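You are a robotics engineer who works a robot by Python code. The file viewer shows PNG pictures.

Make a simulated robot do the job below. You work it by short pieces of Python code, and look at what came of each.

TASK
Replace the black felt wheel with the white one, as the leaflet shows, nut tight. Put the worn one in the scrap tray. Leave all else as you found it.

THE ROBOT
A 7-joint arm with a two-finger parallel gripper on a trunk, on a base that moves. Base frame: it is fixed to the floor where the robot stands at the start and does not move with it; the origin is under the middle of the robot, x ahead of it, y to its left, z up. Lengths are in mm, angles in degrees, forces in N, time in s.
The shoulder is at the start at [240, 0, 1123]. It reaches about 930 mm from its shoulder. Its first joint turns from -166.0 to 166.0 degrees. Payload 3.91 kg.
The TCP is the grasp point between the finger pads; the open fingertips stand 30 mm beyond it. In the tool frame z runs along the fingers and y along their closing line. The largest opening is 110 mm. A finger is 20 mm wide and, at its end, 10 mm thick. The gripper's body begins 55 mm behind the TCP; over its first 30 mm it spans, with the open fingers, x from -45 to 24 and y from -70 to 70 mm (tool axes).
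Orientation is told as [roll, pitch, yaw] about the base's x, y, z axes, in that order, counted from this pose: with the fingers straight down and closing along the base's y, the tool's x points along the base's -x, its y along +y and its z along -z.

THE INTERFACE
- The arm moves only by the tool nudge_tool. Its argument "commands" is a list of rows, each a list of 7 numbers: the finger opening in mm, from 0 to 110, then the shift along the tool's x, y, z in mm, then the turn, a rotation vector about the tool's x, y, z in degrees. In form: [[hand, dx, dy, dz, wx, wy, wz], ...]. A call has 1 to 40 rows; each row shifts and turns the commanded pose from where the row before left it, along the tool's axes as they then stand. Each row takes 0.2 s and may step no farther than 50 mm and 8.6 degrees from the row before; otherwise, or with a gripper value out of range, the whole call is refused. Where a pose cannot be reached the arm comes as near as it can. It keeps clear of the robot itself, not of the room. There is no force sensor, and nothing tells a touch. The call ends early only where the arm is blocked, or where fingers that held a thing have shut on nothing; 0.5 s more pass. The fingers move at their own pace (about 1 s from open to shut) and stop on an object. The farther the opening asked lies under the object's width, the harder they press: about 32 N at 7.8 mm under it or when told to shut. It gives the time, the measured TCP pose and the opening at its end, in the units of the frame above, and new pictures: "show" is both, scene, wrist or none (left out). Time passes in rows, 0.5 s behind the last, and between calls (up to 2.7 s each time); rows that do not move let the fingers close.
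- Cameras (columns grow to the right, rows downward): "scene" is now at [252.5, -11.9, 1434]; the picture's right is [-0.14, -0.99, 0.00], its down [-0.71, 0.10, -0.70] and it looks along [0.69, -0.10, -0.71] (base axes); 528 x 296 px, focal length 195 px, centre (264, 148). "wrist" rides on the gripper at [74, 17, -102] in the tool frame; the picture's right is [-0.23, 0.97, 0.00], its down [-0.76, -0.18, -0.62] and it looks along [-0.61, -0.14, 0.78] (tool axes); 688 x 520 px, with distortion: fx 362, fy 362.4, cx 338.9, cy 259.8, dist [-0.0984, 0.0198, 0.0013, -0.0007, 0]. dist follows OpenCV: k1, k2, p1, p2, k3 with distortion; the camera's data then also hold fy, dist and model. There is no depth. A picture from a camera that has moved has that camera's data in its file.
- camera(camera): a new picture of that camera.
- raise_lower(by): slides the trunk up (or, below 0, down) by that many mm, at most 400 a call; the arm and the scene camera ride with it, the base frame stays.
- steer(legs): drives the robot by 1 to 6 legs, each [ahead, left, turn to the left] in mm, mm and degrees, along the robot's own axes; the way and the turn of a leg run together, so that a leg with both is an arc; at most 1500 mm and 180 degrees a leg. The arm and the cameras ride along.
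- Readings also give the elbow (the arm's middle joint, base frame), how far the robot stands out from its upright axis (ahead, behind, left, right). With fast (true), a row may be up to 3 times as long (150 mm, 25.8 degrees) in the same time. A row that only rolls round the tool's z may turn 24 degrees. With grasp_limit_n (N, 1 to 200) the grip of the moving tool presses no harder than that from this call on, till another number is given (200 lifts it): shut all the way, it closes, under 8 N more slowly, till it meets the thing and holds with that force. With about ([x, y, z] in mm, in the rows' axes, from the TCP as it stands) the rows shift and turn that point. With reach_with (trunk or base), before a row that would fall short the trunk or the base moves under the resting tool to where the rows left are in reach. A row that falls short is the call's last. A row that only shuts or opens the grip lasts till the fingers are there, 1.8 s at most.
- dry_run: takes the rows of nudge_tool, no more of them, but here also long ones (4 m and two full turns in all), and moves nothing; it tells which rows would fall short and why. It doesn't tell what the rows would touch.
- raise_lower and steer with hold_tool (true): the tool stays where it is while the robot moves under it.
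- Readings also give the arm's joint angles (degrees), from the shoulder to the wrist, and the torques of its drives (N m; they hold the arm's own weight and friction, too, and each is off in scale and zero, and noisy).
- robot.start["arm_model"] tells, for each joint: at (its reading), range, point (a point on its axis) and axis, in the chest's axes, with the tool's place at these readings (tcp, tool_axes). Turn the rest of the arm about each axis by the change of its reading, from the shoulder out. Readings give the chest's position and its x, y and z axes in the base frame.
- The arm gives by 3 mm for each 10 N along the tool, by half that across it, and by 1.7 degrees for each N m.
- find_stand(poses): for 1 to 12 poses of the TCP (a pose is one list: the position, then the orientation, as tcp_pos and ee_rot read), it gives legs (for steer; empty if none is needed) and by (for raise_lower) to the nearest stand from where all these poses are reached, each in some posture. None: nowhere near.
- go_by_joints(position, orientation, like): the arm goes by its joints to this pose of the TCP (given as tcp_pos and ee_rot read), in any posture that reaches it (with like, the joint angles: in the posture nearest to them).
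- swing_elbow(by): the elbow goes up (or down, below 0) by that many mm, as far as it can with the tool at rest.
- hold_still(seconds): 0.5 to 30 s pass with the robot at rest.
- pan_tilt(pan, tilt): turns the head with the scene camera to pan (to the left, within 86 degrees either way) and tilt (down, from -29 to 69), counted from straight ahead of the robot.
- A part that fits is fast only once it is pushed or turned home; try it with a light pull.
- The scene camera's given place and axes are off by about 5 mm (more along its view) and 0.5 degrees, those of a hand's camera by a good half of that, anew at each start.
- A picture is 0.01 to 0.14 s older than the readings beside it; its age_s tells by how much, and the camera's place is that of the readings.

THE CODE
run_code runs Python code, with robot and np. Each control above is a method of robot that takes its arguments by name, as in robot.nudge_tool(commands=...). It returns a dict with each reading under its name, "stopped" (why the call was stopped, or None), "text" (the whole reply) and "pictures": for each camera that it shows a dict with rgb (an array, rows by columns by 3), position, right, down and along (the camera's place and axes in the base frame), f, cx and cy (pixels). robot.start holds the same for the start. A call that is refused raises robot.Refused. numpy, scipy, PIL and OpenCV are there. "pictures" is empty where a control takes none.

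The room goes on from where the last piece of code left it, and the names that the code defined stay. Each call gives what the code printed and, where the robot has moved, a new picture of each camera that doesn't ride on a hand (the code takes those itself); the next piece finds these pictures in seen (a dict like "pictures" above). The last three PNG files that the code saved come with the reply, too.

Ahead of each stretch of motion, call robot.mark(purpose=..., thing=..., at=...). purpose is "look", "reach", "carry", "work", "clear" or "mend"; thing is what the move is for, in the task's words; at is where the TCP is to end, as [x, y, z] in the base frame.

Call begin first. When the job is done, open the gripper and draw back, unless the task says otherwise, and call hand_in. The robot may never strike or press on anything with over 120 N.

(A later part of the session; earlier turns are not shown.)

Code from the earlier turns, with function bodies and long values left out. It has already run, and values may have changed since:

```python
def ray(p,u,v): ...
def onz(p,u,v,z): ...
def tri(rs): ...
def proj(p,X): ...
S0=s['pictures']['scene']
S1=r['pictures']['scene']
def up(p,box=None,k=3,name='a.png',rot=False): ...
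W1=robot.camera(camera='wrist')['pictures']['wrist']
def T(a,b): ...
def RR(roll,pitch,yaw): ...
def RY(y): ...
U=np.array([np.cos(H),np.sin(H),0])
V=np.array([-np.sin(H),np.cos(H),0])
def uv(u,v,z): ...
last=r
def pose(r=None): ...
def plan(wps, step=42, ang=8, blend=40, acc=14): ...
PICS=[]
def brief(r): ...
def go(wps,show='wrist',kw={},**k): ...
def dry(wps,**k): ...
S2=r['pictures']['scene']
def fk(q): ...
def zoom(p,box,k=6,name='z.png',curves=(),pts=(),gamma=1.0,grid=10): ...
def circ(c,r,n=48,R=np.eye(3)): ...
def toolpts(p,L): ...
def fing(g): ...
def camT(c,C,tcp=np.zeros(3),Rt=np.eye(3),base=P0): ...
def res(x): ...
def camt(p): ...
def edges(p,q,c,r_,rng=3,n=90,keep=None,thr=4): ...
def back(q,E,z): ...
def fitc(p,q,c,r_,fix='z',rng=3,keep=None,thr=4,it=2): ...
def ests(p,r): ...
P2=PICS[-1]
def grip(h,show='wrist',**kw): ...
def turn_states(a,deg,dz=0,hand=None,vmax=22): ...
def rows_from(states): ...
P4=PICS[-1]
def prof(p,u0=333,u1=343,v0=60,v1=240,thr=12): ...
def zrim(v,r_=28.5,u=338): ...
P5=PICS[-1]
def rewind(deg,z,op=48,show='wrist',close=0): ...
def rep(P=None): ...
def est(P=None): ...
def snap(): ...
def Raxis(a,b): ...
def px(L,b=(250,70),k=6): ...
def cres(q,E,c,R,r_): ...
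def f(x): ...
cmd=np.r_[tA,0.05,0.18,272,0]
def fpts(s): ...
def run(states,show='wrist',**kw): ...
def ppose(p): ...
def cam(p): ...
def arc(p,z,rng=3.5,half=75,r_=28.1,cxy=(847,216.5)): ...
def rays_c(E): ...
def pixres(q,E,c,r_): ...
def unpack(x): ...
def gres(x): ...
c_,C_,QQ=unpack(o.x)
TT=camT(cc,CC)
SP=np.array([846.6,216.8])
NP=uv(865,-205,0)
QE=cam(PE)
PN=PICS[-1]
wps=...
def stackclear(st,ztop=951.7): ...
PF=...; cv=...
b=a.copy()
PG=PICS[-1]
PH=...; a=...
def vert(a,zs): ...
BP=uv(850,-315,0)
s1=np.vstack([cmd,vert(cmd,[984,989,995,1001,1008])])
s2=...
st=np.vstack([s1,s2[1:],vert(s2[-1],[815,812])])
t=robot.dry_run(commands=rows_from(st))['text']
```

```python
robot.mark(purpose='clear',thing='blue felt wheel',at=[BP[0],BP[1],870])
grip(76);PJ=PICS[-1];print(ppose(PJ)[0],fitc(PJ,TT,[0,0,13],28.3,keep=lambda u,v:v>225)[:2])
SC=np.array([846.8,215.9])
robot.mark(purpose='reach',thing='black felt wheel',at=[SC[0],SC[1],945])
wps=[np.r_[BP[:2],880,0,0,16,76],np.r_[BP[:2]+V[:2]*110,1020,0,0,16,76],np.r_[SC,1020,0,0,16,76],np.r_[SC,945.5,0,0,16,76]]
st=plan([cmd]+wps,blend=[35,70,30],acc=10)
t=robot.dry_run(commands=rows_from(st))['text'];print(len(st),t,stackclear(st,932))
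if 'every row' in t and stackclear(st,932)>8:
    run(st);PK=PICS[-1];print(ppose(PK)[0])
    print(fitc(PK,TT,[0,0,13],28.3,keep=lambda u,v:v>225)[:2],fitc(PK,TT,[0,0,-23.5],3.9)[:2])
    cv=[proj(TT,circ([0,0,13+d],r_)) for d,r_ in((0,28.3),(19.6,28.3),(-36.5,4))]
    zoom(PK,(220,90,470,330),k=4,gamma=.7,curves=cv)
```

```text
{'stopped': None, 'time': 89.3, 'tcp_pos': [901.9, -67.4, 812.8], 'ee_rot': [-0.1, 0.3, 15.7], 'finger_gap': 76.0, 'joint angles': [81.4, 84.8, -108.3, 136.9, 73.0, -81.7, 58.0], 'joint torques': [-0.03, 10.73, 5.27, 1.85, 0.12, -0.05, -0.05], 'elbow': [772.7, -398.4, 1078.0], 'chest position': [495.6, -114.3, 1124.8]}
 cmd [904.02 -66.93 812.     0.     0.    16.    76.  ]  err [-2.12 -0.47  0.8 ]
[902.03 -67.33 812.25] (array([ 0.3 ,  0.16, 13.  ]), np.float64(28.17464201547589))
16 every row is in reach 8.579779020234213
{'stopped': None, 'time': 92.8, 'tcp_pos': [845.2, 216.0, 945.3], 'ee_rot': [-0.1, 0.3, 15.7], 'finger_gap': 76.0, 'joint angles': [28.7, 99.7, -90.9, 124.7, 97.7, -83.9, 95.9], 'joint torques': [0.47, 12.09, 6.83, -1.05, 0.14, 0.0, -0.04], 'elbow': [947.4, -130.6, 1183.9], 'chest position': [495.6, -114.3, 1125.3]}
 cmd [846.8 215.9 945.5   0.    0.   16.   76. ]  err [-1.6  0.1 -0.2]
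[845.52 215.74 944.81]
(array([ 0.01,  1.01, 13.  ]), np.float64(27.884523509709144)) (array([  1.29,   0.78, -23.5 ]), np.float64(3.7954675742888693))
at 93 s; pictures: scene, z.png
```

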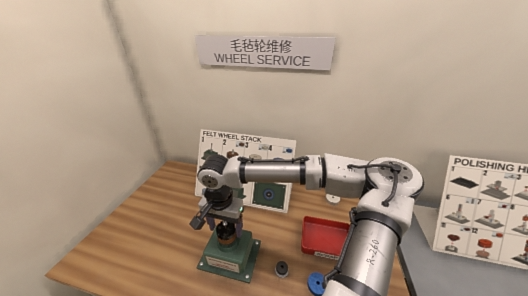

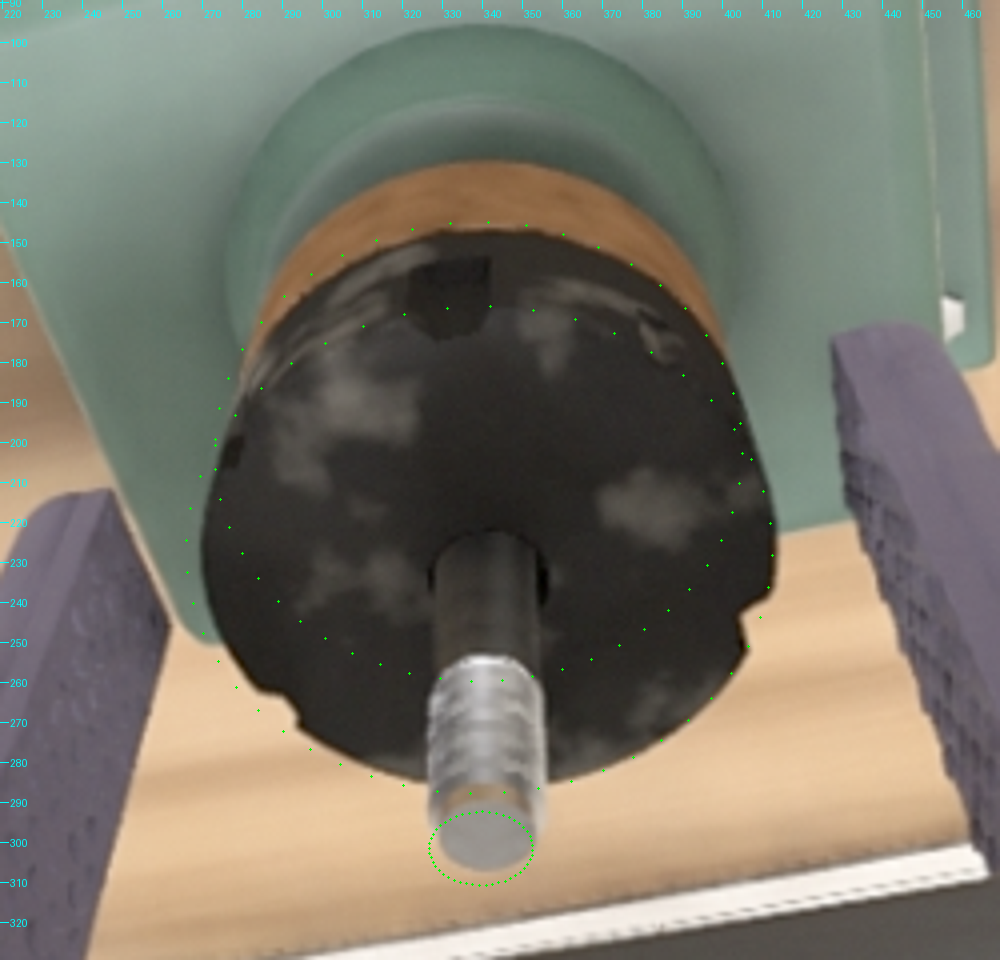

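```python
Q0=QQ['P0'];r0=lambda x,y:(687.5-x/2,519.5-y/2)
FL=tri([ray(Q0,*r0(1030,590)),ray(QE,194/2,302/2),ray(cam(W1),1286/2,358/2)]);print(FL)
zr=FL[0][2];FR=onz(Q0,*r0(1256,524),zr);BR=onz(Q0,*r0(1125,427),zr);BL=onz(cam(W1),1249/2,507/2,zr);print(FR,BR,BL)
TC=(FL[0]+FR+BR+BL)/4;print('tray',TC)
a=cmd.copy();a[:2]+=V[:2]*.7;a[6]=64;b=a.copy();b[6]=0
run(np.array([cmd,a,b]));PL=PICS[-1];print(ppose(PL)[0],fitc(PL,TT,[1,0,-23.5],3.9)[:2])
if last['finger_gap']>50:
    robot.mark(purpose='carry',thing='black felt wheel',at=[SC[0],SC[1],1006])
    run(np.vstack([cmd,vert(cmd,[948,953,960,968,976,984,992,999,1004,1006])]));PM=PICS[-1];print(ppose(PM)[0])
zoom(PICS[-1],(220,60,470,330),k=4,gamma=.7,curves=cv[:2])
```

```text
(array([975.44,  13.34, 813.46]), [np.float64(0.769610942435265), np.float64(0.4698879991481333), np.float64(0.38252585143514783)])
[1032.11 -148.3   813.46] [1143.96 -107.65  813.46] [1092.83   53.56  813.46]
tray [1061.08  -47.26  813.46]
{'stopped': None, 'time': 94.7, 'tcp_pos': [846.2, 216.8, 945.9], 'ee_rot': [-0.1, 0.3, 15.7], 'finger_gap': 56.6, 'joint angles': [28.5, 99.6, -90.9, 124.5, 97.7, -84.0, 95.9], 'joint torques': [-0.21, 11.86, 6.68, -1.26, 0.13, 0.04, -0.07], 'elbow': [946.2, -129.5, 1184.8], 'chest position': [495.6, -114.3, 1125.3]}
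 cmd [846.61 216.57 945.5    0.     0.    16.     0.  ]  err [-0.41  0.23  0.4 ]
[846.18 217.11 945.15] (array([  1.95,  -0.11, -23.5 ]), np.float64(3.795181307449651))
{'stopped': None, 'time': 97.0, 'tcp_pos': [846.5, 216.5, 1005.8], 'ee_rot': [-0.1, 0.3, 15.7], 'finger_gap': 56.6, 'joint angles': [29.2, 103.8, -83.2, 122.8, 105.5, -88.2, 94.5], 'joint torques': [-0.01, 12.08, 6.55, -2.2, 0.2, -0.08, -0.09], 'elbow': [940.6, -130.3, 1215.7], 'chest position': [496.1, -114.2, 1123.5]}
 cmd [ 846.61  216.57 1006.      0.      0.     16.      0.  ]  err [-0.11 -0.07 -0.2 ]
[ 846.25  217.63 1006.43]
at 97 s; pictures: scene, z.png
```

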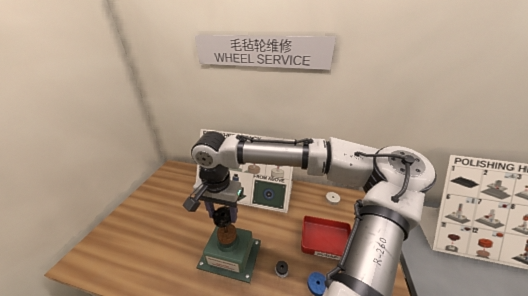

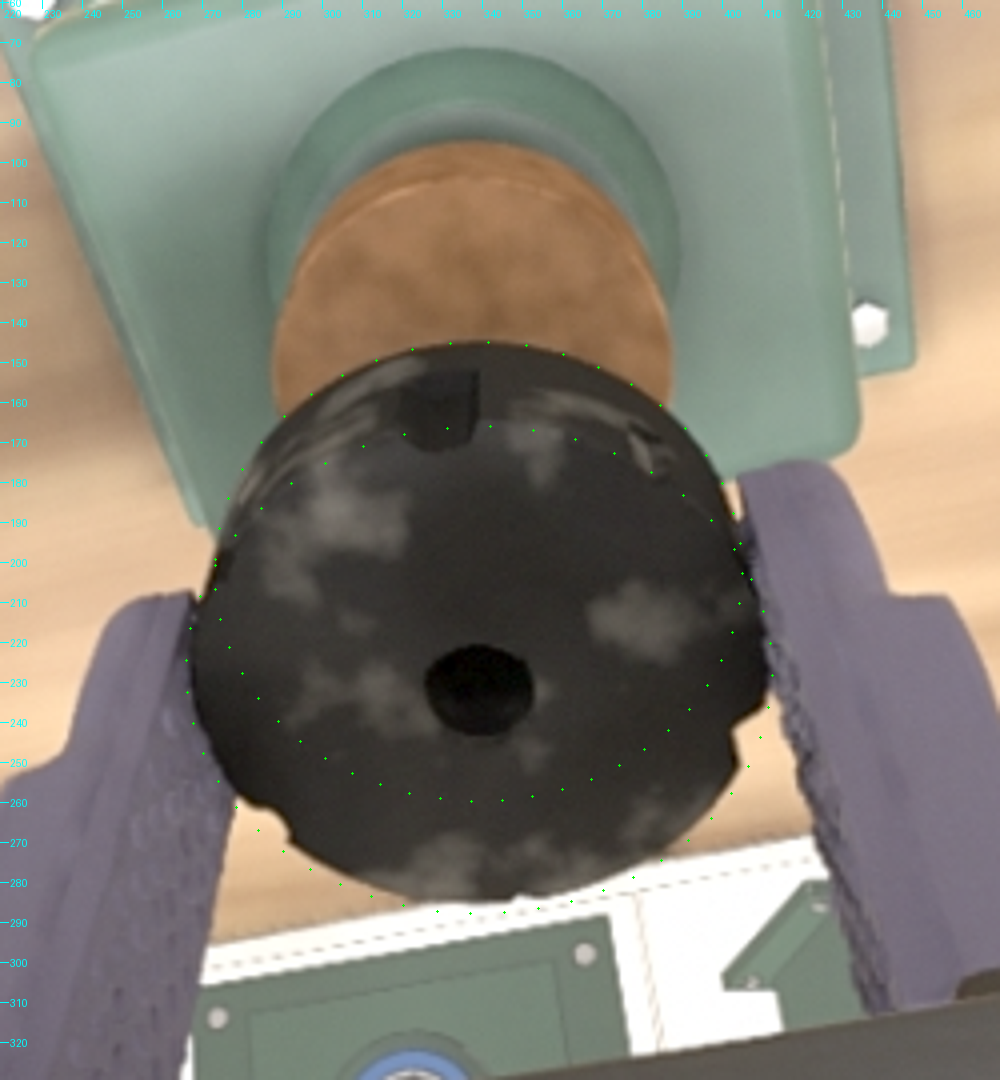

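```python
s2=plan([cmd,np.r_[cmd[:2],1026,0,0,16,0],np.r_[TC[:2],975,0,0,18,0],np.r_[TC[:2],825,0,0,18,0]],blend=[16,80],step=36,acc=10)
st=np.vstack([s2,vert(s2[-1],[819.5,816])])
t=robot.dry_run(commands=rows_from(st))['text'];print(len(st),t)
if 'every row' in t:
    robot.mark(purpose='carry',thing='black felt wheel',at=[TC[0],TC[1],816])
    run(st);print(ppose(PICS[-1])[0])
    up(PICS[-1],k=1.5,name='w.png')
```

```text
20 every row is in reach
{'stopped': None, 'time': 101.2, 'tcp_pos': [1060.9, -48.1, 818.2], 'ee_rot': [-0.2, 0.1, 17.8], 'finger_gap': 56.6, 'joint angles': [65.4, 84.3, -100.9, 107.7, 81.1, -81.7, 41.7], 'joint torques': [-0.8, 11.81, 5.68, 0.74, 0.36, 0.2, -0.1], 'elbow': [851.0, -332.0, 1082.6], 'chest position': [495.8, -114.4, 1124.0]}
 cmd [1061.08  -47.26  816.      0.      0.     18.      0.  ]  err [-0.18 -0.84  2.2 ]
[1060.22  -47.51  817.67]
at 101 s; pictures: scene, w.png
```

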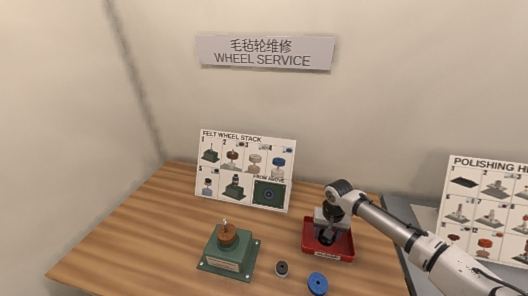

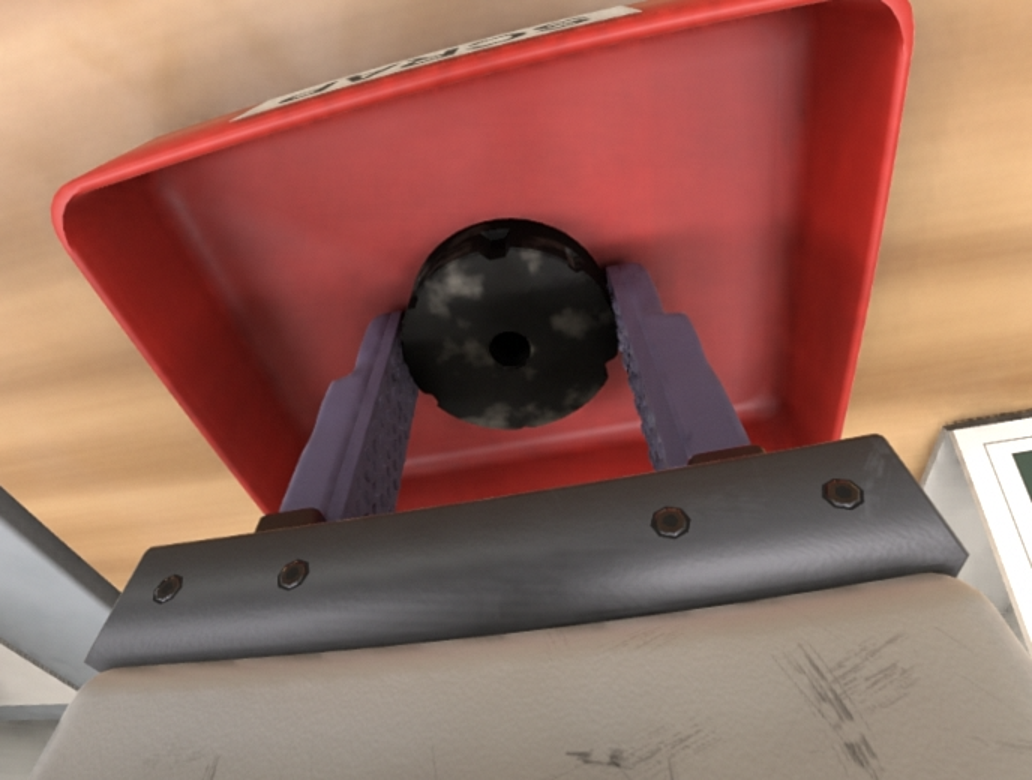

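```python
robot.mark(purpose='clear',thing='black felt wheel',at=[TC[0],TC[1],870])
grip(76)
for S_,p_ in((S0,(728,310)),(S1,(806,429)),(S2,(998,591))):
    X=onz(S_,p_[0]/3-.33,p_[1]/3-.33,800);print(X,X@U,X@V)
X,e=tri([ray(S0,186/3,22/3),ray(S1,195/3,48/3),ray(S2,602/3,194/3)]);print('sign',X,X@U,e)
print('bench back',onz(S1,917/3,392/3,780)@U,onz(Q0,*r0(1100,326),780)@U,onz(Q0,*r0(100,478),780)@U)
print('white, left/near edge',onz(QQ['PA'],1340/2,485/2,800))
print('check leaf corner',onz(S2,862/3-.33,636/3-.33,781),onz(S1,692/3-.33,507/3-.33,781))
```

```text
{'stopped': None, 'time': 102.0, 'tcp_pos': [1059.7, -48.8, 815.4], 'ee_rot': [-0.2, 0.1, 17.8], 'finger_gap': 75.5, 'joint angles': [65.4, 84.2, -101.1, 107.6, 81.0, -81.6, 41.6], 'joint torques': [-0.01, 13.96, 7.2, 1.19, 0.07, 0.0, -0.03], 'elbow': [851.0, -334.4, 1080.0], 'chest position': [496.1, -114.2, 1123.7]}
 cmd [1061.08  -47.26  816.      0.      0.     18.     76.  ]  err [-1.38 -1.54 -0.6 ]
[1249.98  -27.95  800.  ] 1193.2037808601158 -373.4864395407122
[1258.53  -25.73  800.  ] 1202.0381894215263 -373.7263571651284
[1262.62  -23.84  800.  ] 1206.4923379185125 -373.04712239099086
sign [1216.61  595.51 1287.53] 1334.0390369778804 [np.float64(4.290119092680865), np.float64(3.7684106046682615), np.float64(0.5262194086421391)]
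bench back 1282.089803511196 1282.8018669333667 1289.9487973680284
white, left/near edge [1222.2   -20.45  800.  ]
check leaf corner [1105.49  119.78  781.  ] [1098.91  116.95  781.  ]
at 102 s; pictures: scene
```

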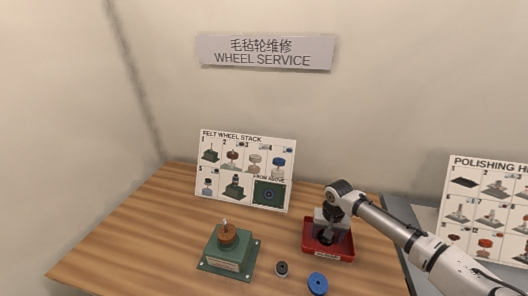

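```python
WP=np.array([1251,-26.])
robot.mark(purpose='reach',thing='white felt wheel',at=[WP[0],WP[1],813])
st=plan([cmd,np.r_[TC[:2],890,0,0,18,76],np.r_[WP-U[:2]*20,890,0,0,16,80],np.r_[WP,848,0,0,16,80]],blend=[36,40],acc=12)
t=robot.dry_run(commands=rows_from(st))['text'];print(len(st),t)
if 'every row' in t:
    run(st);PW=PICS[-1];print(ppose(PW)[0])
    up(PW,k=2,name='w.png')
```

```text
11 every row is in reach
{'stopped': None, 'time': 104.4, 'tcp_pos': [1250.3, -27.3, 846.8], 'ee_rot': [-0.2, 0.4, 16.0], 'finger_gap': 79.0, 'joint angles': [39.4, 84.8, -93.7, 56.8, 87.7, -84.4, 17.8], 'joint torques': [0.47, 19.7, 5.36, 0.52, 0.05, 0.04, -0.03], 'elbow': [934.3, -197.5, 1091.6], 'chest position': [495.0, -113.4, 1125.6]}
 cmd [1251.  -26.  848.    0.    0.   16.   80.]  err [-0.7 -1.3 -1.2]
[1250.47  -27.07  846.33]
at 104 s; pictures: scene, w.png
```

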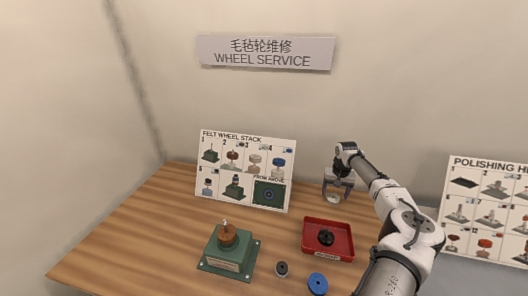

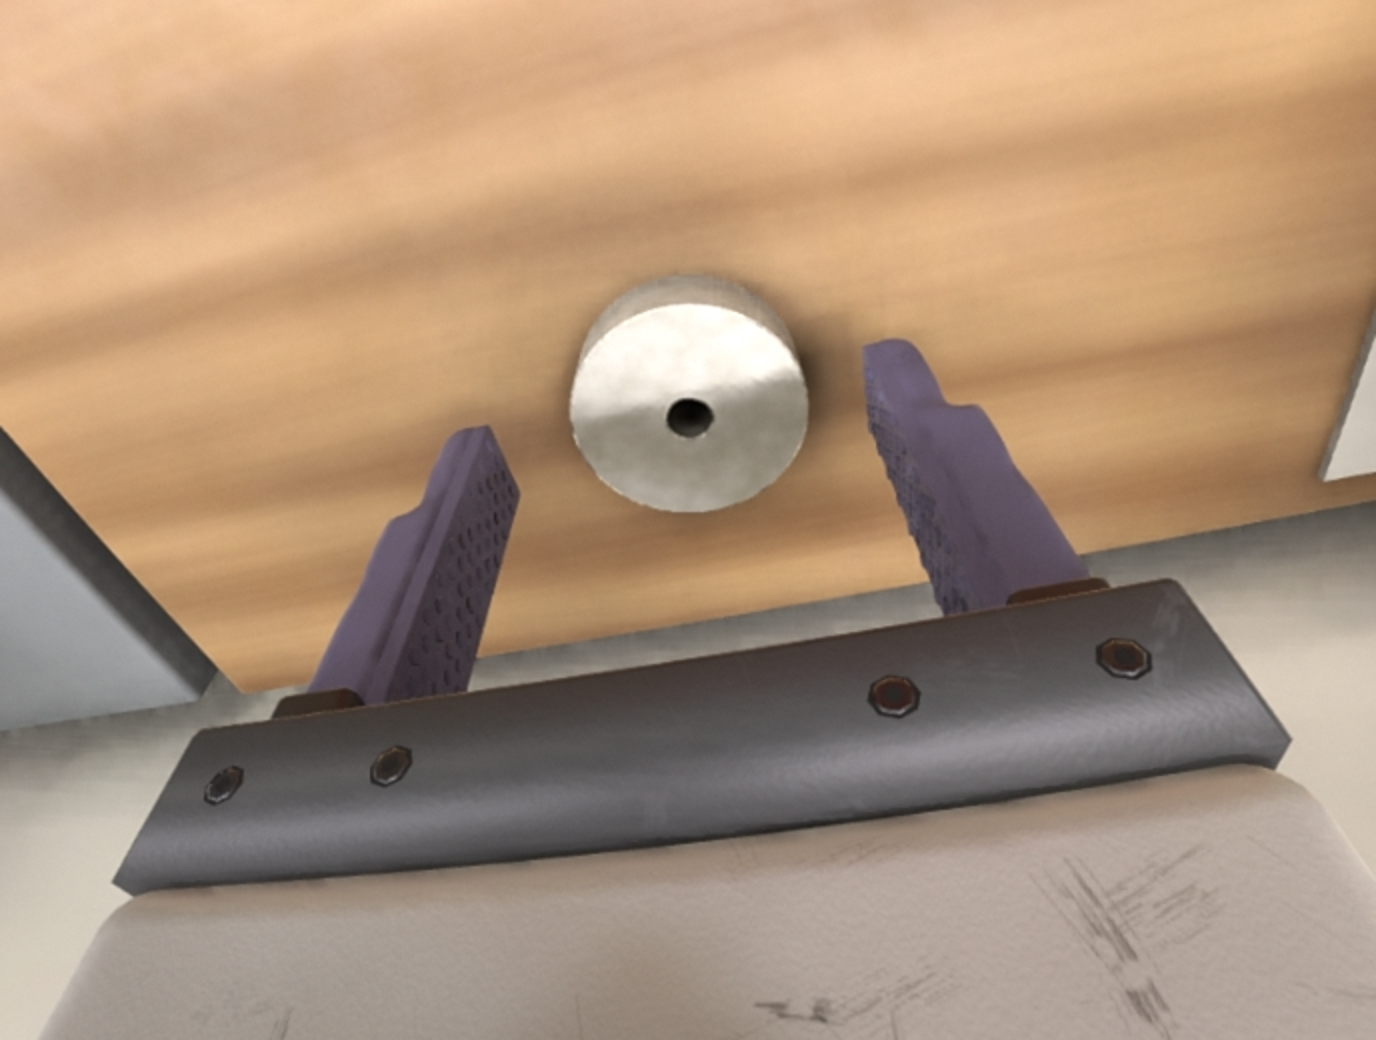

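```python
c0=onz(TT,344.5,208.5,46.6)
fz=fitc(PW,TT,c0,28.3);fr=fitc(PW,TT,c0,28.3,fix='r');print(fz[0],fz[1],fr[0],fr[3])
loc=fz[0]
a=cmd.copy();a[:2]+=(RR(0,.3,16)@loc)[:2];a[2]=830;a[6]=76;b=a.copy();b[2]=814.3;b[6]=72
go([a,b],blend=8,acc=5);PX=PICS[-1];print(ppose(PX)[0])
print(fitc(PX,TT,[0,0,13],28.3,rng=5)[:2],fitc(PX,TT,[0,0,13],28.3,fix='r',rng=5)[:2])
zoom(PX,(220,90,470,330),k=4,curves=cv[:2])
```

```text
[-8.71  0.42 46.6 ] 28.388960039851398 [-8.43  0.48 46.12] 0.12462342476446331
{'stopped': None, 'time': 106.0, 'tcp_pos': [1257.8, -24.5, 813.3], 'ee_rot': [-0.2, 0.4, 15.9], 'finger_gap': 72.4, 'joint angles': [36.8, 81.9, -93.9, 51.8, 86.0, -82.2, 15.6], 'joint torques': [-0.22, 20.03, 5.19, 0.27, 0.13, -0.12, -0.09], 'elbow': [937.3, -179.7, 1072.1], 'chest position': [495.0, -113.5, 1125.6]}
 cmd [1259.02  -23.26  814.3     0.      0.     16.     72.  ]  err [-1.22 -1.24 -1.  ]
[1257.78  -23.55  813.42]
(array([-0.34, -0.48, 13.  ]), np.float64(28.129251738970847)) (array([-0.81, -0.59, 13.7 ]), 28.3)
at 106 s; pictures: scene, z.png
```

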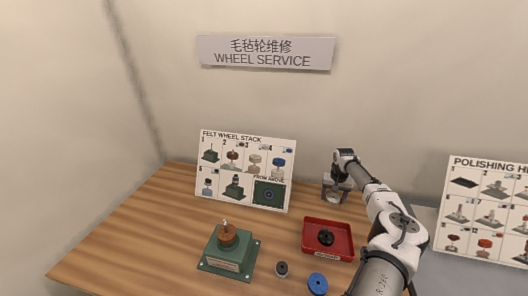

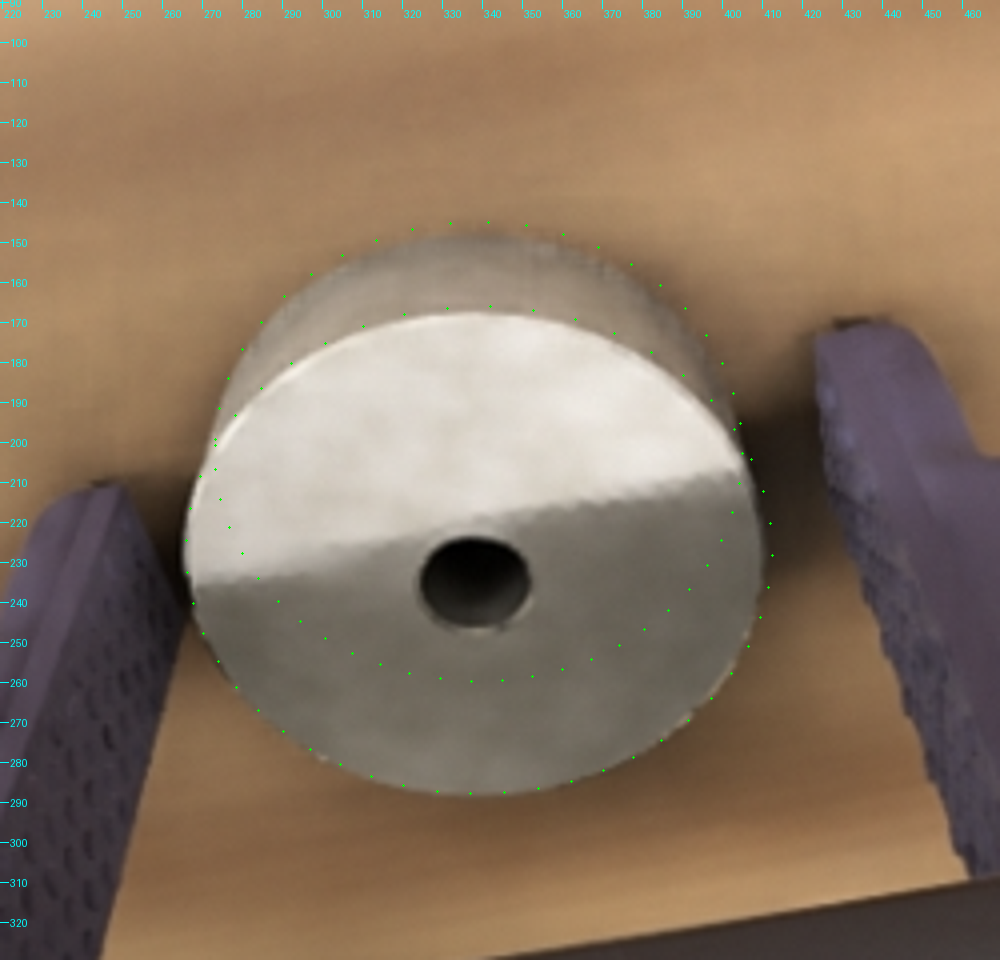

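```python
grip(0);print(fitc(PICS[-1],TT,[0,0,13.5],28.3,keep=lambda u,v:v>255 or v<185)[:2])
if last['finger_gap']>50:
    robot.mark(purpose='carry',thing='white felt wheel',at=[SP[0],SP[1],946])
    st=plan([cmd,np.r_[cmd[:2],880,0,0,16,0],np.r_[uv(985,-315,1000),0,0,16,0],[846.3,216.2,1028,0,0,16,0],[846.3,216.2,1006.5,0,0,16,0]],blend=[35,130,16],step=36,acc=8)
    t=robot.dry_run(commands=rows_from(st))['text'];print(len(st),t)
    if 'every row' in t: run(st)
PY=PICS[-1];print(ppose(PY)[0])
print(fitc(PY,TT,[0,0,13.5],28.3,keep=lambda u,v:v>255 or v<185)[:2])
zoom(PY,(220,60,470,330),k=4,gamma=.8,curves=cv[:2])
```

```text
{'stopped': None, 'time': 107.1, 'tcp_pos': [1257.8, -24.5, 813.4], 'ee_rot': [-0.2, 0.4, 15.9], 'finger_gap': 56.5, 'joint angles': [36.8, 81.9, -93.9, 51.8, 86.0, -82.2, 15.6], 'joint torques': [-0.19, 20.05, 5.19, 0.32, 0.12, -0.06, -0.07], 'elbow': [937.3, -179.7, 1072.1], 'chest position': [495.0, -113.5, 1125.6]}
 cmd [1259.02  -23.26  814.3     0.      0.     16.      0.  ]  err [-1.22 -1.24 -0.9 ]
(array([-0.6 ,  0.09, 13.5 ]), np.float64(28.22660501790242))
22 every row is in reach
{'stopped': None, 'time': 111.8, 'tcp_pos': [844.9, 215.7, 1006.6], 'ee_rot': [-0.1, 0.4, 15.9], 'finger_gap': 56.5, 'joint angles': [29.5, 103.8, -83.2, 123.0, 105.5, -88.1, 94.2], 'joint torques': [-0.4, 11.52, 6.25, -1.82, 0.05, 0.05, -0.02], 'elbow': [940.3, -131.0, 1215.5], 'chest position': [496.4, -114.3, 1124.7]}
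 cmd [ 846.3  216.2 1006.5    0.     0.    16.     0. ]  err [-1.4 -0.5  0.1]
[ 845.32  216.41 1006.63]
(array([-0.65,  0.24, 13.5 ]), np.float64(28.20483224131539))
at 112 s; pictures: scene, z.png
```

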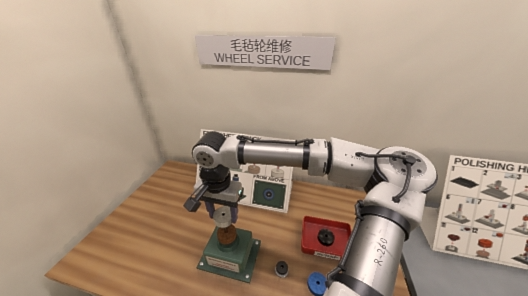

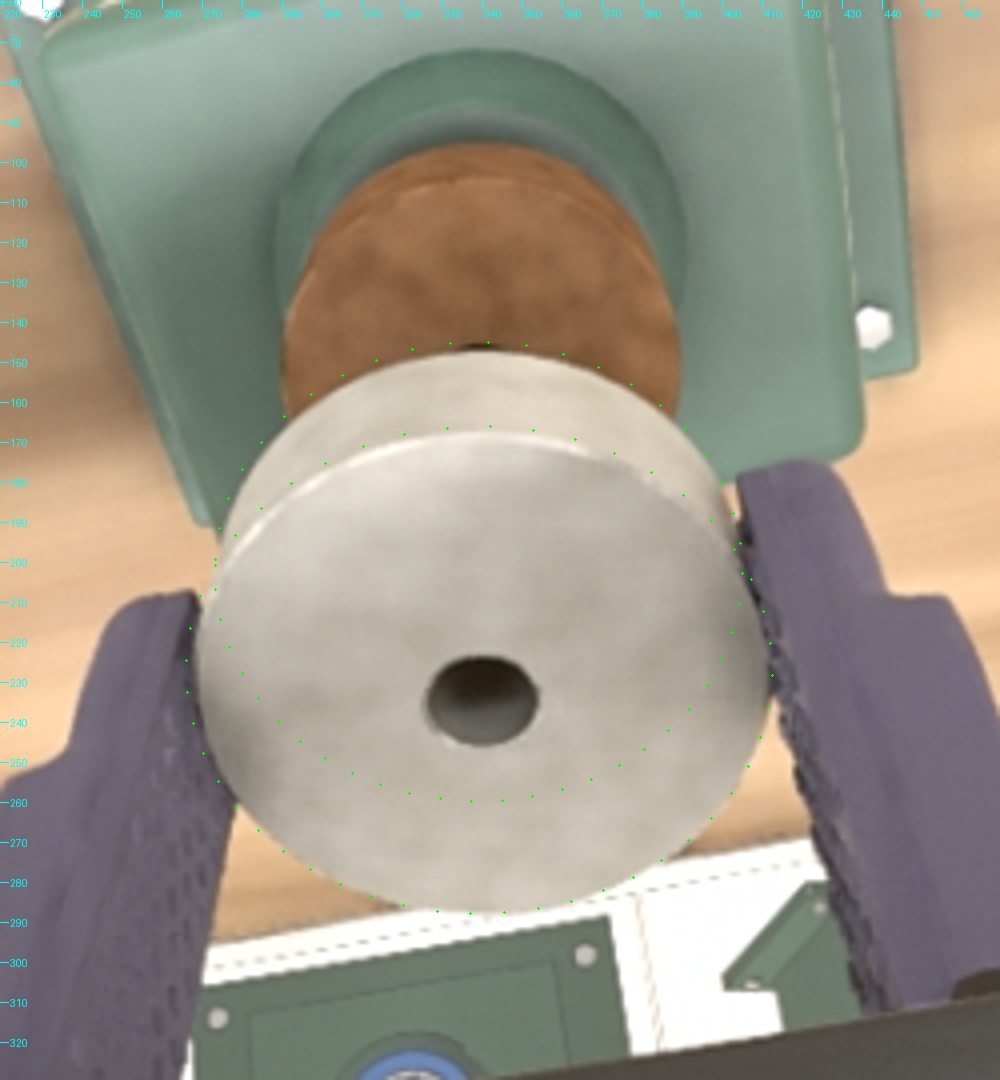

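```python
kp=lambda vmax:(lambda u,v:v<vmax)
# find boss height and radius
for z in (855,860,865,870):
    o_=[]
    for P,vm in ((PL,150),(PY,120)):
        q=cam(P);e=[v for v in prof(P,v0=50) if v>62][0];rb=np.linalg.norm(onz(q,338,e,z)[:2]-SP)
        f_=fitc(P,q,np.r_[SP,z],rb,keep=kp(vm),thr=2,rng=3.5);o_+=[f_[0][:2],round(f_[1],2),round(f_[3],2),len(f_[2])]
    print(z,*o_)
```

```text
855 [848.68 217.6 ] 49.37 0.12 12 [848.11 216.98] 36.33 0.07 41
860 [848.72 216.25] 50.68 0.2 12 [846.5 216.9] 35.62 0.06 41
865 [846.12 216.87] 48.9 0.09 9 [844.88 216.81] 34.9 0.06 41
870 [849.91 216.49] 52.59 0.14 15 [843.28 216.71] 34.19 0.06 41
at 112 s; pictures: none, as the robot has not moved
```

```python
def boss(P,z=860,rb=35.6):
    q=cam(P);c=np.r_[SP,z];vm=proj(q,c)[0][1]+2
    f_=fitc(P,q,c,rb,keep=kp(vm),thr=2,rng=3.5)
    return f_
def bossfix(P):
    q=cam(P);c=np.r_[SP,860];vm=proj(q,c)[0][1]+2
    return fitc(P,q,c,35.62,fix='both',keep=kp(vm),thr=2,rng=4)[0][:2]
for n,P in dict(P2=P2,P4=P4,P5=P5,PF=PF,PG=PG,PH=PH,PK=PK,PL=PL,PM=PM,PY=PY).items():
    f_=boss(P);b_=bossfix(P);s_=[n,f_[0][:2],round(f_[1],2),b_]
    if n in('PF','PG','PH','PK','PL'):
        for zt in (966,968):
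            g=fitc(P,cam(P),np.r_[SP+(0 if zt==966 else -1.3)*U[:2],zt],3.9,rng=2.5,keep=lambda u,v:True);s_+=[zt,g[0][:2]-b_,round(g[1],2)]
    print(*s_)
def heldhole(P,z):
    g=fitc(P,TT,[0,0,z],5.4);t,R=ppose(P);return g[0],g[1],(t+R@(g[0]+[0,0,19.6]))[:2]-bossfix(P)
print('PG',heldhole(PG,12.6));print('PH',heldhole(PH,12.6));print('PL',heldhole(PL,13.3));print('PM',heldhole(PM,13.3));print('PY',heldhole(PY,13.6))
```

```text
P2 [846.67 216.55] 35.5 [846.77 216.42]
P4 [846.78 216.06] 35.51 [846.91 216.06]
P5 [846.36 216.31] 35.65 [846.36 216.34]
PF [846.55 216.98] 35.41 [846.81 216.97] 966 [0.46 0.04] 4.02 968 [-1.14 -0.01] 3.93
PG [846.65 216.81] 35.4 [846.92 216.78] 966 [0.42 0.06] 4.01 968 [-1.17 -0.01] 3.93
PH [847.02 216.3 ] 35.52 [847.15 216.3 ] 966 [0.72 0.07] 4.07 968 [-0.65  0.01] 4.0
PK [846.73 216.4 ] 35.47 [846.92 216.36] 966 [-0.49 -0.03] 3.9 968 [-2.45 -0.14] 3.8
PL [846.71 216.67] 35.26 [847.16 216.69] 966 [-0.12 -0.03] 3.91 968 [-2.09 -0.1 ] 3.82
PM [847.4  216.93] 35.57 [847.46 216.94]
PY [846.47 216.92] 35.59 [846.5  216.93]
PG (array([-0.22, -0.35, 12.6 ]), np.float64(5.28670560783066), array([-0.18,  0.07]))
Traceback (most recent call last):
  File "code43", line 17, in <module>
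    print('PG',heldhole(PG,12.6));print('PH',heldhole(PH,12.6));print('PL',heldhole(PL,13.3));print('PM',heldhole(PM,13.3));print('PY',heldhole(PY,13.6))
                                             ~~~~~~~~^^^^^^^^^
  File "code43", line 16, in heldhole
    g=fitc(P,TT,[0,0,z],5.4);t,R=ppose(P);return g[0],g[1],(t+R@(g[0]+[0,0,19.6]))[:2]-bossfix(P)
  File "code12", line 24, in fitc
    o=least_squares(f,[c[0],c[1],r_ if fix=='z' else c[2]],loss='cauchy',f_scale=.25)
  File "code12", line 23, in f
    B=O+D*((z-O[2])/D[:,2])[:,None];return np.linalg.norm(B[:,:2]-x[:2],axis=1)-rr
                    ~^^^^^
IndexError: too many indices for array: array is 1-dimensional, but 2 were indexed
at 112 s; pictures: none, as the robot has not moved
```

```python
print('PM',heldhole(PM,13.3));print('PY',heldhole(PY,13.6))
def heldwheel(P,z):
    g=fitc(P,TT,[0,0,z],28.25,keep=lambda u,v:v>255);t,R=ppose(P);return g[0],g[1],(t+R@(g[0]+[0,0,19.6]))[:2]-bossfix(P)
for P,z in((PG,12.6),(PH,12.6),(PY,13.6)):print(heldwheel(P,z))
```

```text
PM (array([ 0.73,  0.2 , 13.3 ]), np.float64(5.35187745804748), array([-2.11,  0.6 ]))
PY (array([-0.73,  0.12, 13.6 ]), np.float64(5.417362561998171), array([-0.72, -0.29]))
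(array([ 0.09,  0.13, 12.6 ]), np.float64(28.1680308332398), array([-0.6 ,  0.45]))
(array([ 0.09,  0.13, 12.6 ]), np.float64(28.17069518739857), array([-0.83, -0.04]))
(array([-0.91,  0.23, 13.6 ]), np.float64(28.113219817053576), array([-0.58, -0.13]))
at 112 s; pictures: none, as the robot has not moved
```

```python
a=cmd.copy();a[:2]+=[.1,.25]
run(np.vstack([cmd,vert(a,[1004,1001,998,995,993.5])]));z=ppose(PICS[-1])[0];print(z,heldwheel(PICS[-1],13.6))
if z[2]<995.3 and not last['stopped'] and abs(heldwheel(PICS[-1],13.6)[0][0]+.9)<.6:
    run(np.vstack([cmd,vert(cmd,[990,984,976,968,960,953,948.5,946,944.5])]));print(ppose(PICS[-1])[0],heldwheel(PICS[-1],13.6))
zoom(PICS[-1],(220,60,470,330),k=4,gamma=.8,curves=cv)
```

```text
{'stopped': None, 'time': 113.0, 'tcp_pos': [846.3, 217.2, 993.6], 'ee_rot': [-0.2, 0.4, 16.0], 'finger_gap': 56.5, 'joint angles': [29.2, 102.8, -84.8, 123.4, 103.8, -87.3, 94.6], 'joint torques': [-0.36, 11.66, 6.54, -1.67, 0.1, 0.0, -0.04], 'elbow': [942.9, -129.9, 1207.7], 'chest position': [496.4, -114.3, 1124.7]}
 cmd [846.4  216.45 993.5    0.     0.    16.     0.  ]  err [-0.1   0.75  0.1 ]
[846.21 217.35 992.93] (array([-1.18,  0.2 , 13.6 ]), np.float64(27.931359552096637), array([-0.44,  0.88]))
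{'stopped': None, 'time': 115.0, 'tcp_pos': [845.1, 216.4, 947.9], 'ee_rot': [-0.1, 0.4, 15.9], 'finger_gap': 56.5, 'joint angles': [28.6, 100.1, -90.9, 124.6, 98.1, -83.6, 95.6], 'joint torques': [0.54, 11.01, 5.47, -1.24, -0.18, 0.17, -0.07], 'elbow': [944.9, -129.8, 1184.7], 'chest position': [496.4, -114.3, 1124.2]}
 cmd [846.4  216.45 944.5    0.     0.    16.     0.  ]  err [-1.3  -0.05  3.4 ]
[845.52 217.11 946.25] (array([-0.88,  0.21, 13.6 ]), np.float64(28.063399258121173), array([-1.05,  0.46]))
at 115 s; pictures: scene, z.png
```

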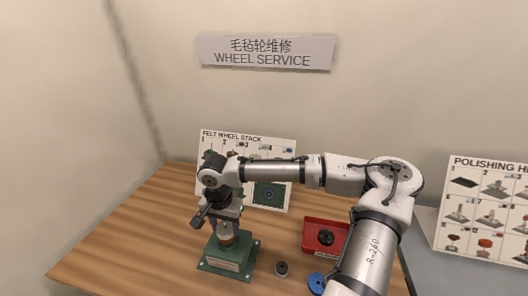

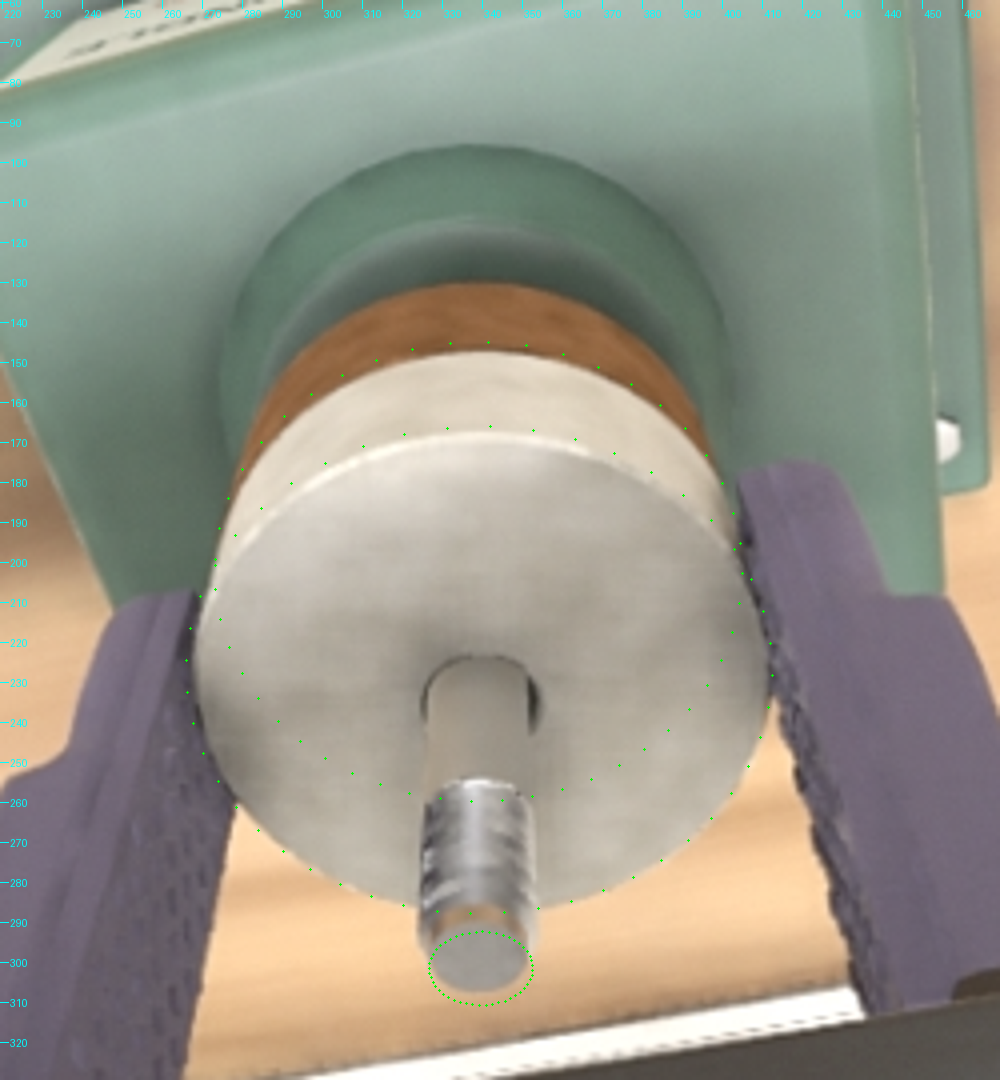

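```python
robot.mark(purpose='clear',thing='white felt wheel',at=[SP[0],SP[1],1015])
grip(76)
robot.mark(purpose='reach',thing='blue felt wheel',at=[BP[0],BP[1],813])
wps=[np.r_[cmd[:2],1022,0,0,16,76],np.r_[BP[:2]+V[:2]*110,1020,0,0,16,76],np.r_[BP[:2]-[.6,0],880,0,0,16,76],np.r_[BP[:2]-[.6,0],813,0,0,16,76]]
st=plan([cmd]+wps,blend=[28,70,35],acc=10)
t=robot.dry_run(commands=rows_from(st))['text'];print(len(st),t,stackclear(st,932))
if 'every row' in t and stackclear(st,932)>8:
    run(st);P_=PICS[-1];print(ppose(P_)[0])
    print(fitc(P_,TT,[0,0,13.3],28.3,keep=lambda u,v:v>225,rng=5)[:2])
    zoom(P_,(220,90,470,330),k=3,gamma=.7,curves=cv[:2])
```

```text
{'stopped': None, 'time': 115.8, 'tcp_pos': [845.6, 216.3, 943.9], 'ee_rot': [-0.1, 0.4, 15.9], 'finger_gap': 75.4, 'joint angles': [28.6, 100.0, -91.0, 124.6, 97.9, -83.5, 95.6], 'joint torques': [0.02, 11.87, 6.6, -0.89, 0.17, 0.0, -0.06], 'elbow': [944.1, -130.3, 1183.6], 'chest position': [494.5, -115.3, 1124.2]}
 cmd [846.4  216.45 944.5    0.     0.    16.    76.  ]  err [-0.8  -0.15 -0.6 ]
16 every row is in reach 9.219790915333263
{'stopped': None, 'time': 119.2, 'tcp_pos': [902.7, -67.2, 812.8], 'ee_rot': [-0.1, 0.4, 15.9], 'finger_gap': 75.4, 'joint angles': [81.5, 84.5, -108.3, 136.8, 73.1, -81.9, 57.6], 'joint torques': [0.02, 10.39, 5.36, 2.01, 0.08, -0.03, -0.03], 'elbow': [770.9, -397.0, 1081.9], 'chest position': [495.3, -113.9, 1123.8]}
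 cmd [903.42 -66.93 813.     0.     0.    16.    76.  ]  err [-0.72 -0.27 -0.2 ]
[902.73 -66.86 811.88]
(array([ 0.25, -0.13, 13.3 ]), np.float64(28.24805502367997))
at 119 s; pictures: scene, z.png
```

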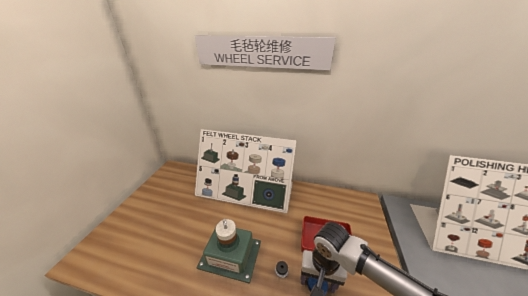

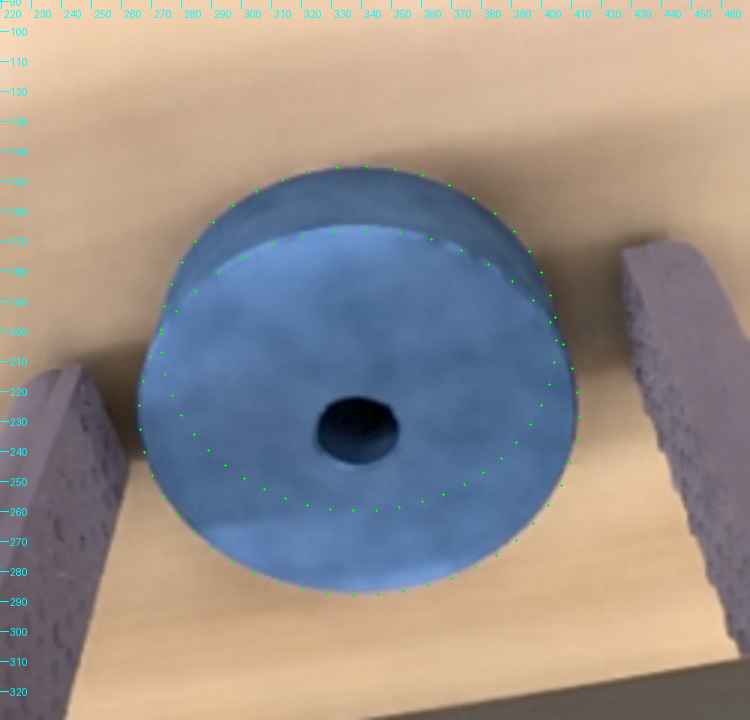

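```python
grip(0);g=fitc(PICS[-1],TT,[0,0,13],28.3,keep=lambda u,v:v>255);print(g[:2])
if last['finger_gap']>50:
    xy=np.array([846.3,216.3])+U[:2]*(g[0][0]+.8)
    robot.mark(purpose='carry',thing='blue felt wheel',at=[SP[0],SP[1],965])
    st=plan([cmd,np.r_[cmd[:2],880,0,0,16,0],np.r_[BP[:2]+V[:2]*110,1026,0,0,16,0],np.r_[xy,1028,0,0,16,0],np.r_[xy,1005.5,0,0,16,0]],blend=[35,80,16],step=36,acc=8)
    t=robot.dry_run(commands=rows_from(st))['text'];print(len(st),t)
    if 'every row' in t: run(st)
PZ=PICS[-1];print(ppose(PZ)[0]);print(heldwheel(PZ,13),heldhole(PZ,13))
zoom(PZ,(220,60,470,330),k=3,gamma=.8,curves=cv[:2])
```

```text
{'stopped': None, 'time': 120.5, 'tcp_pos': [902.7, -67.2, 812.7], 'ee_rot': [-0.1, 0.4, 15.9], 'finger_gap': 56.7, 'joint angles': [81.5, 84.5, -108.3, 136.8, 73.0, -81.9, 57.6], 'joint torques': [-0.01, 10.51, 5.35, 1.88, 0.13, -0.06, -0.06], 'elbow': [770.9, -397.0, 1081.9], 'chest position': [495.3, -113.9, 1123.8]}
 cmd [903.42 -66.93 813.     0.     0.    16.     0.  ]  err [-0.72 -0.27 -0.3 ]
(array([ 0.17,  0.03, 13.  ]), np.float64(27.967364770462815))
17 every row is in reach
{'stopped': None, 'time': 124.1, 'tcp_pos': [845.2, 216.4, 1005.2], 'ee_rot': [-0.1, 0.4, 15.9], 'finger_gap': 56.7, 'joint angles': [29.5, 104.0, -83.4, 123.0, 105.6, -87.7, 94.1], 'joint torques': [0.32, 12.04, 6.89, -1.71, 0.12, 0.0, -0.06], 'elbow': [938.7, -132.6, 1214.2], 'chest position': [495.7, -114.4, 1124.4]}
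 cmd [ 847.23  216.57 1005.5     0.      0.     16.      0.  ]  err [-2.03 -0.17 -0.3 ]
[ 845.39  216.46 1005.34]
(array([ 0.27,  0.07, 13.  ]), np.float64(28.00383253053665), array([-1.41, -0.32])) (array([ 0.48,  0.09, 13.  ]), np.float64(5.390866037721983), array([-1.62, -0.35]))
at 124 s; pictures: scene, z.png
```

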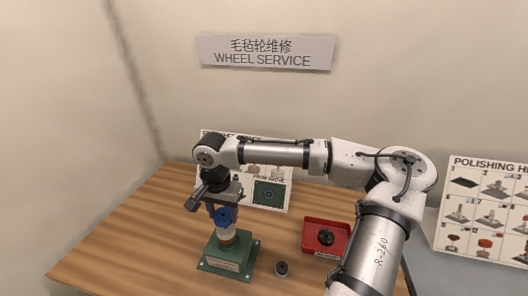

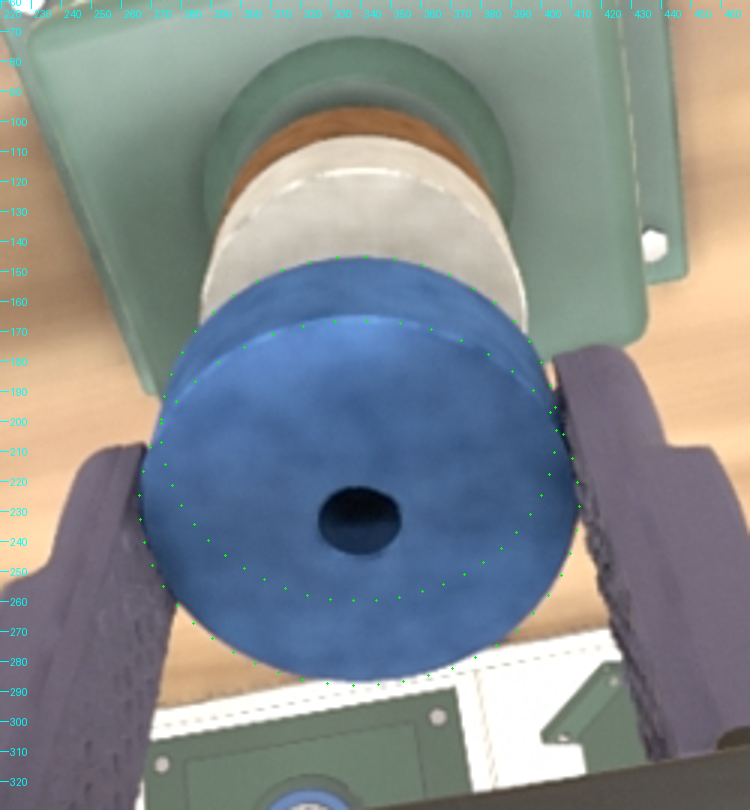

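```python
a=cmd.copy();a[:2]+=[.7,0]
run(np.vstack([cmd,vert(a,[1003.5,1001,998,995,993])]));z=ppose(PICS[-1])[0];hw=heldwheel(PICS[-1],13);print(z,hw)
if z[2]<994.8 and not last['stopped'] and abs(hw[0][0]-.27)<.6:
    run(np.vstack([cmd,vert(cmd,[990,984,977,971,967.5,965,963.5])]));print(ppose(PICS[-1])[0],heldwheel(PICS[-1],13))
zoom(PICS[-1],(220,60,470,330),k=4,gamma=.8,curves=cv[:2])
```

```text
{'stopped': None, 'time': 125.4, 'tcp_pos': [847.7, 217.3, 993.6], 'ee_rot': [-0.1, 0.4, 15.9], 'finger_gap': 56.7, 'joint angles': [29.4, 103.0, -84.9, 123.2, 104.0, -87.0, 94.1], 'joint torques': [-0.26, 11.65, 6.38, -2.37, -0.15, -0.09, -0.12], 'elbow': [943.2, -134.0, 1207.2], 'chest position': [495.5, -114.4, 1124.5]}
 cmd [847.93 216.57 993.     0.     0.    16.     0.  ]  err [-0.23  0.73  0.6 ]
[847.52 217.13 993.14] (array([ 0.21,  0.08, 13.  ]), np.float64(27.98742339305838), array([0.28, 0.07]))
{'stopped': None, 'time': 126.9, 'tcp_pos': [847.3, 218.3, 964.3], 'ee_rot': [-0.1, 0.4, 16.0], 'finger_gap': 56.7, 'joint angles': [28.8, 100.8, -88.4, 123.9, 100.2, -85.3, 94.9], 'joint torques': [-0.16, 11.71, 5.94, -2.16, -0.54, 0.19, -0.03], 'elbow': [944.7, -131.8, 1192.5], 'chest position': [495.3, -114.6, 1124.5]}
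 cmd [847.93 216.57 963.5    0.     0.    16.     0.  ]  err [-0.63  1.73  0.8 ]
[847.07 218.05 964.46] (array([ 0.19,  0.08, 13.  ]), np.float64(27.956469371673766), array([-0.36,  0.45]))
at 127 s; pictures: scene, z.png
```

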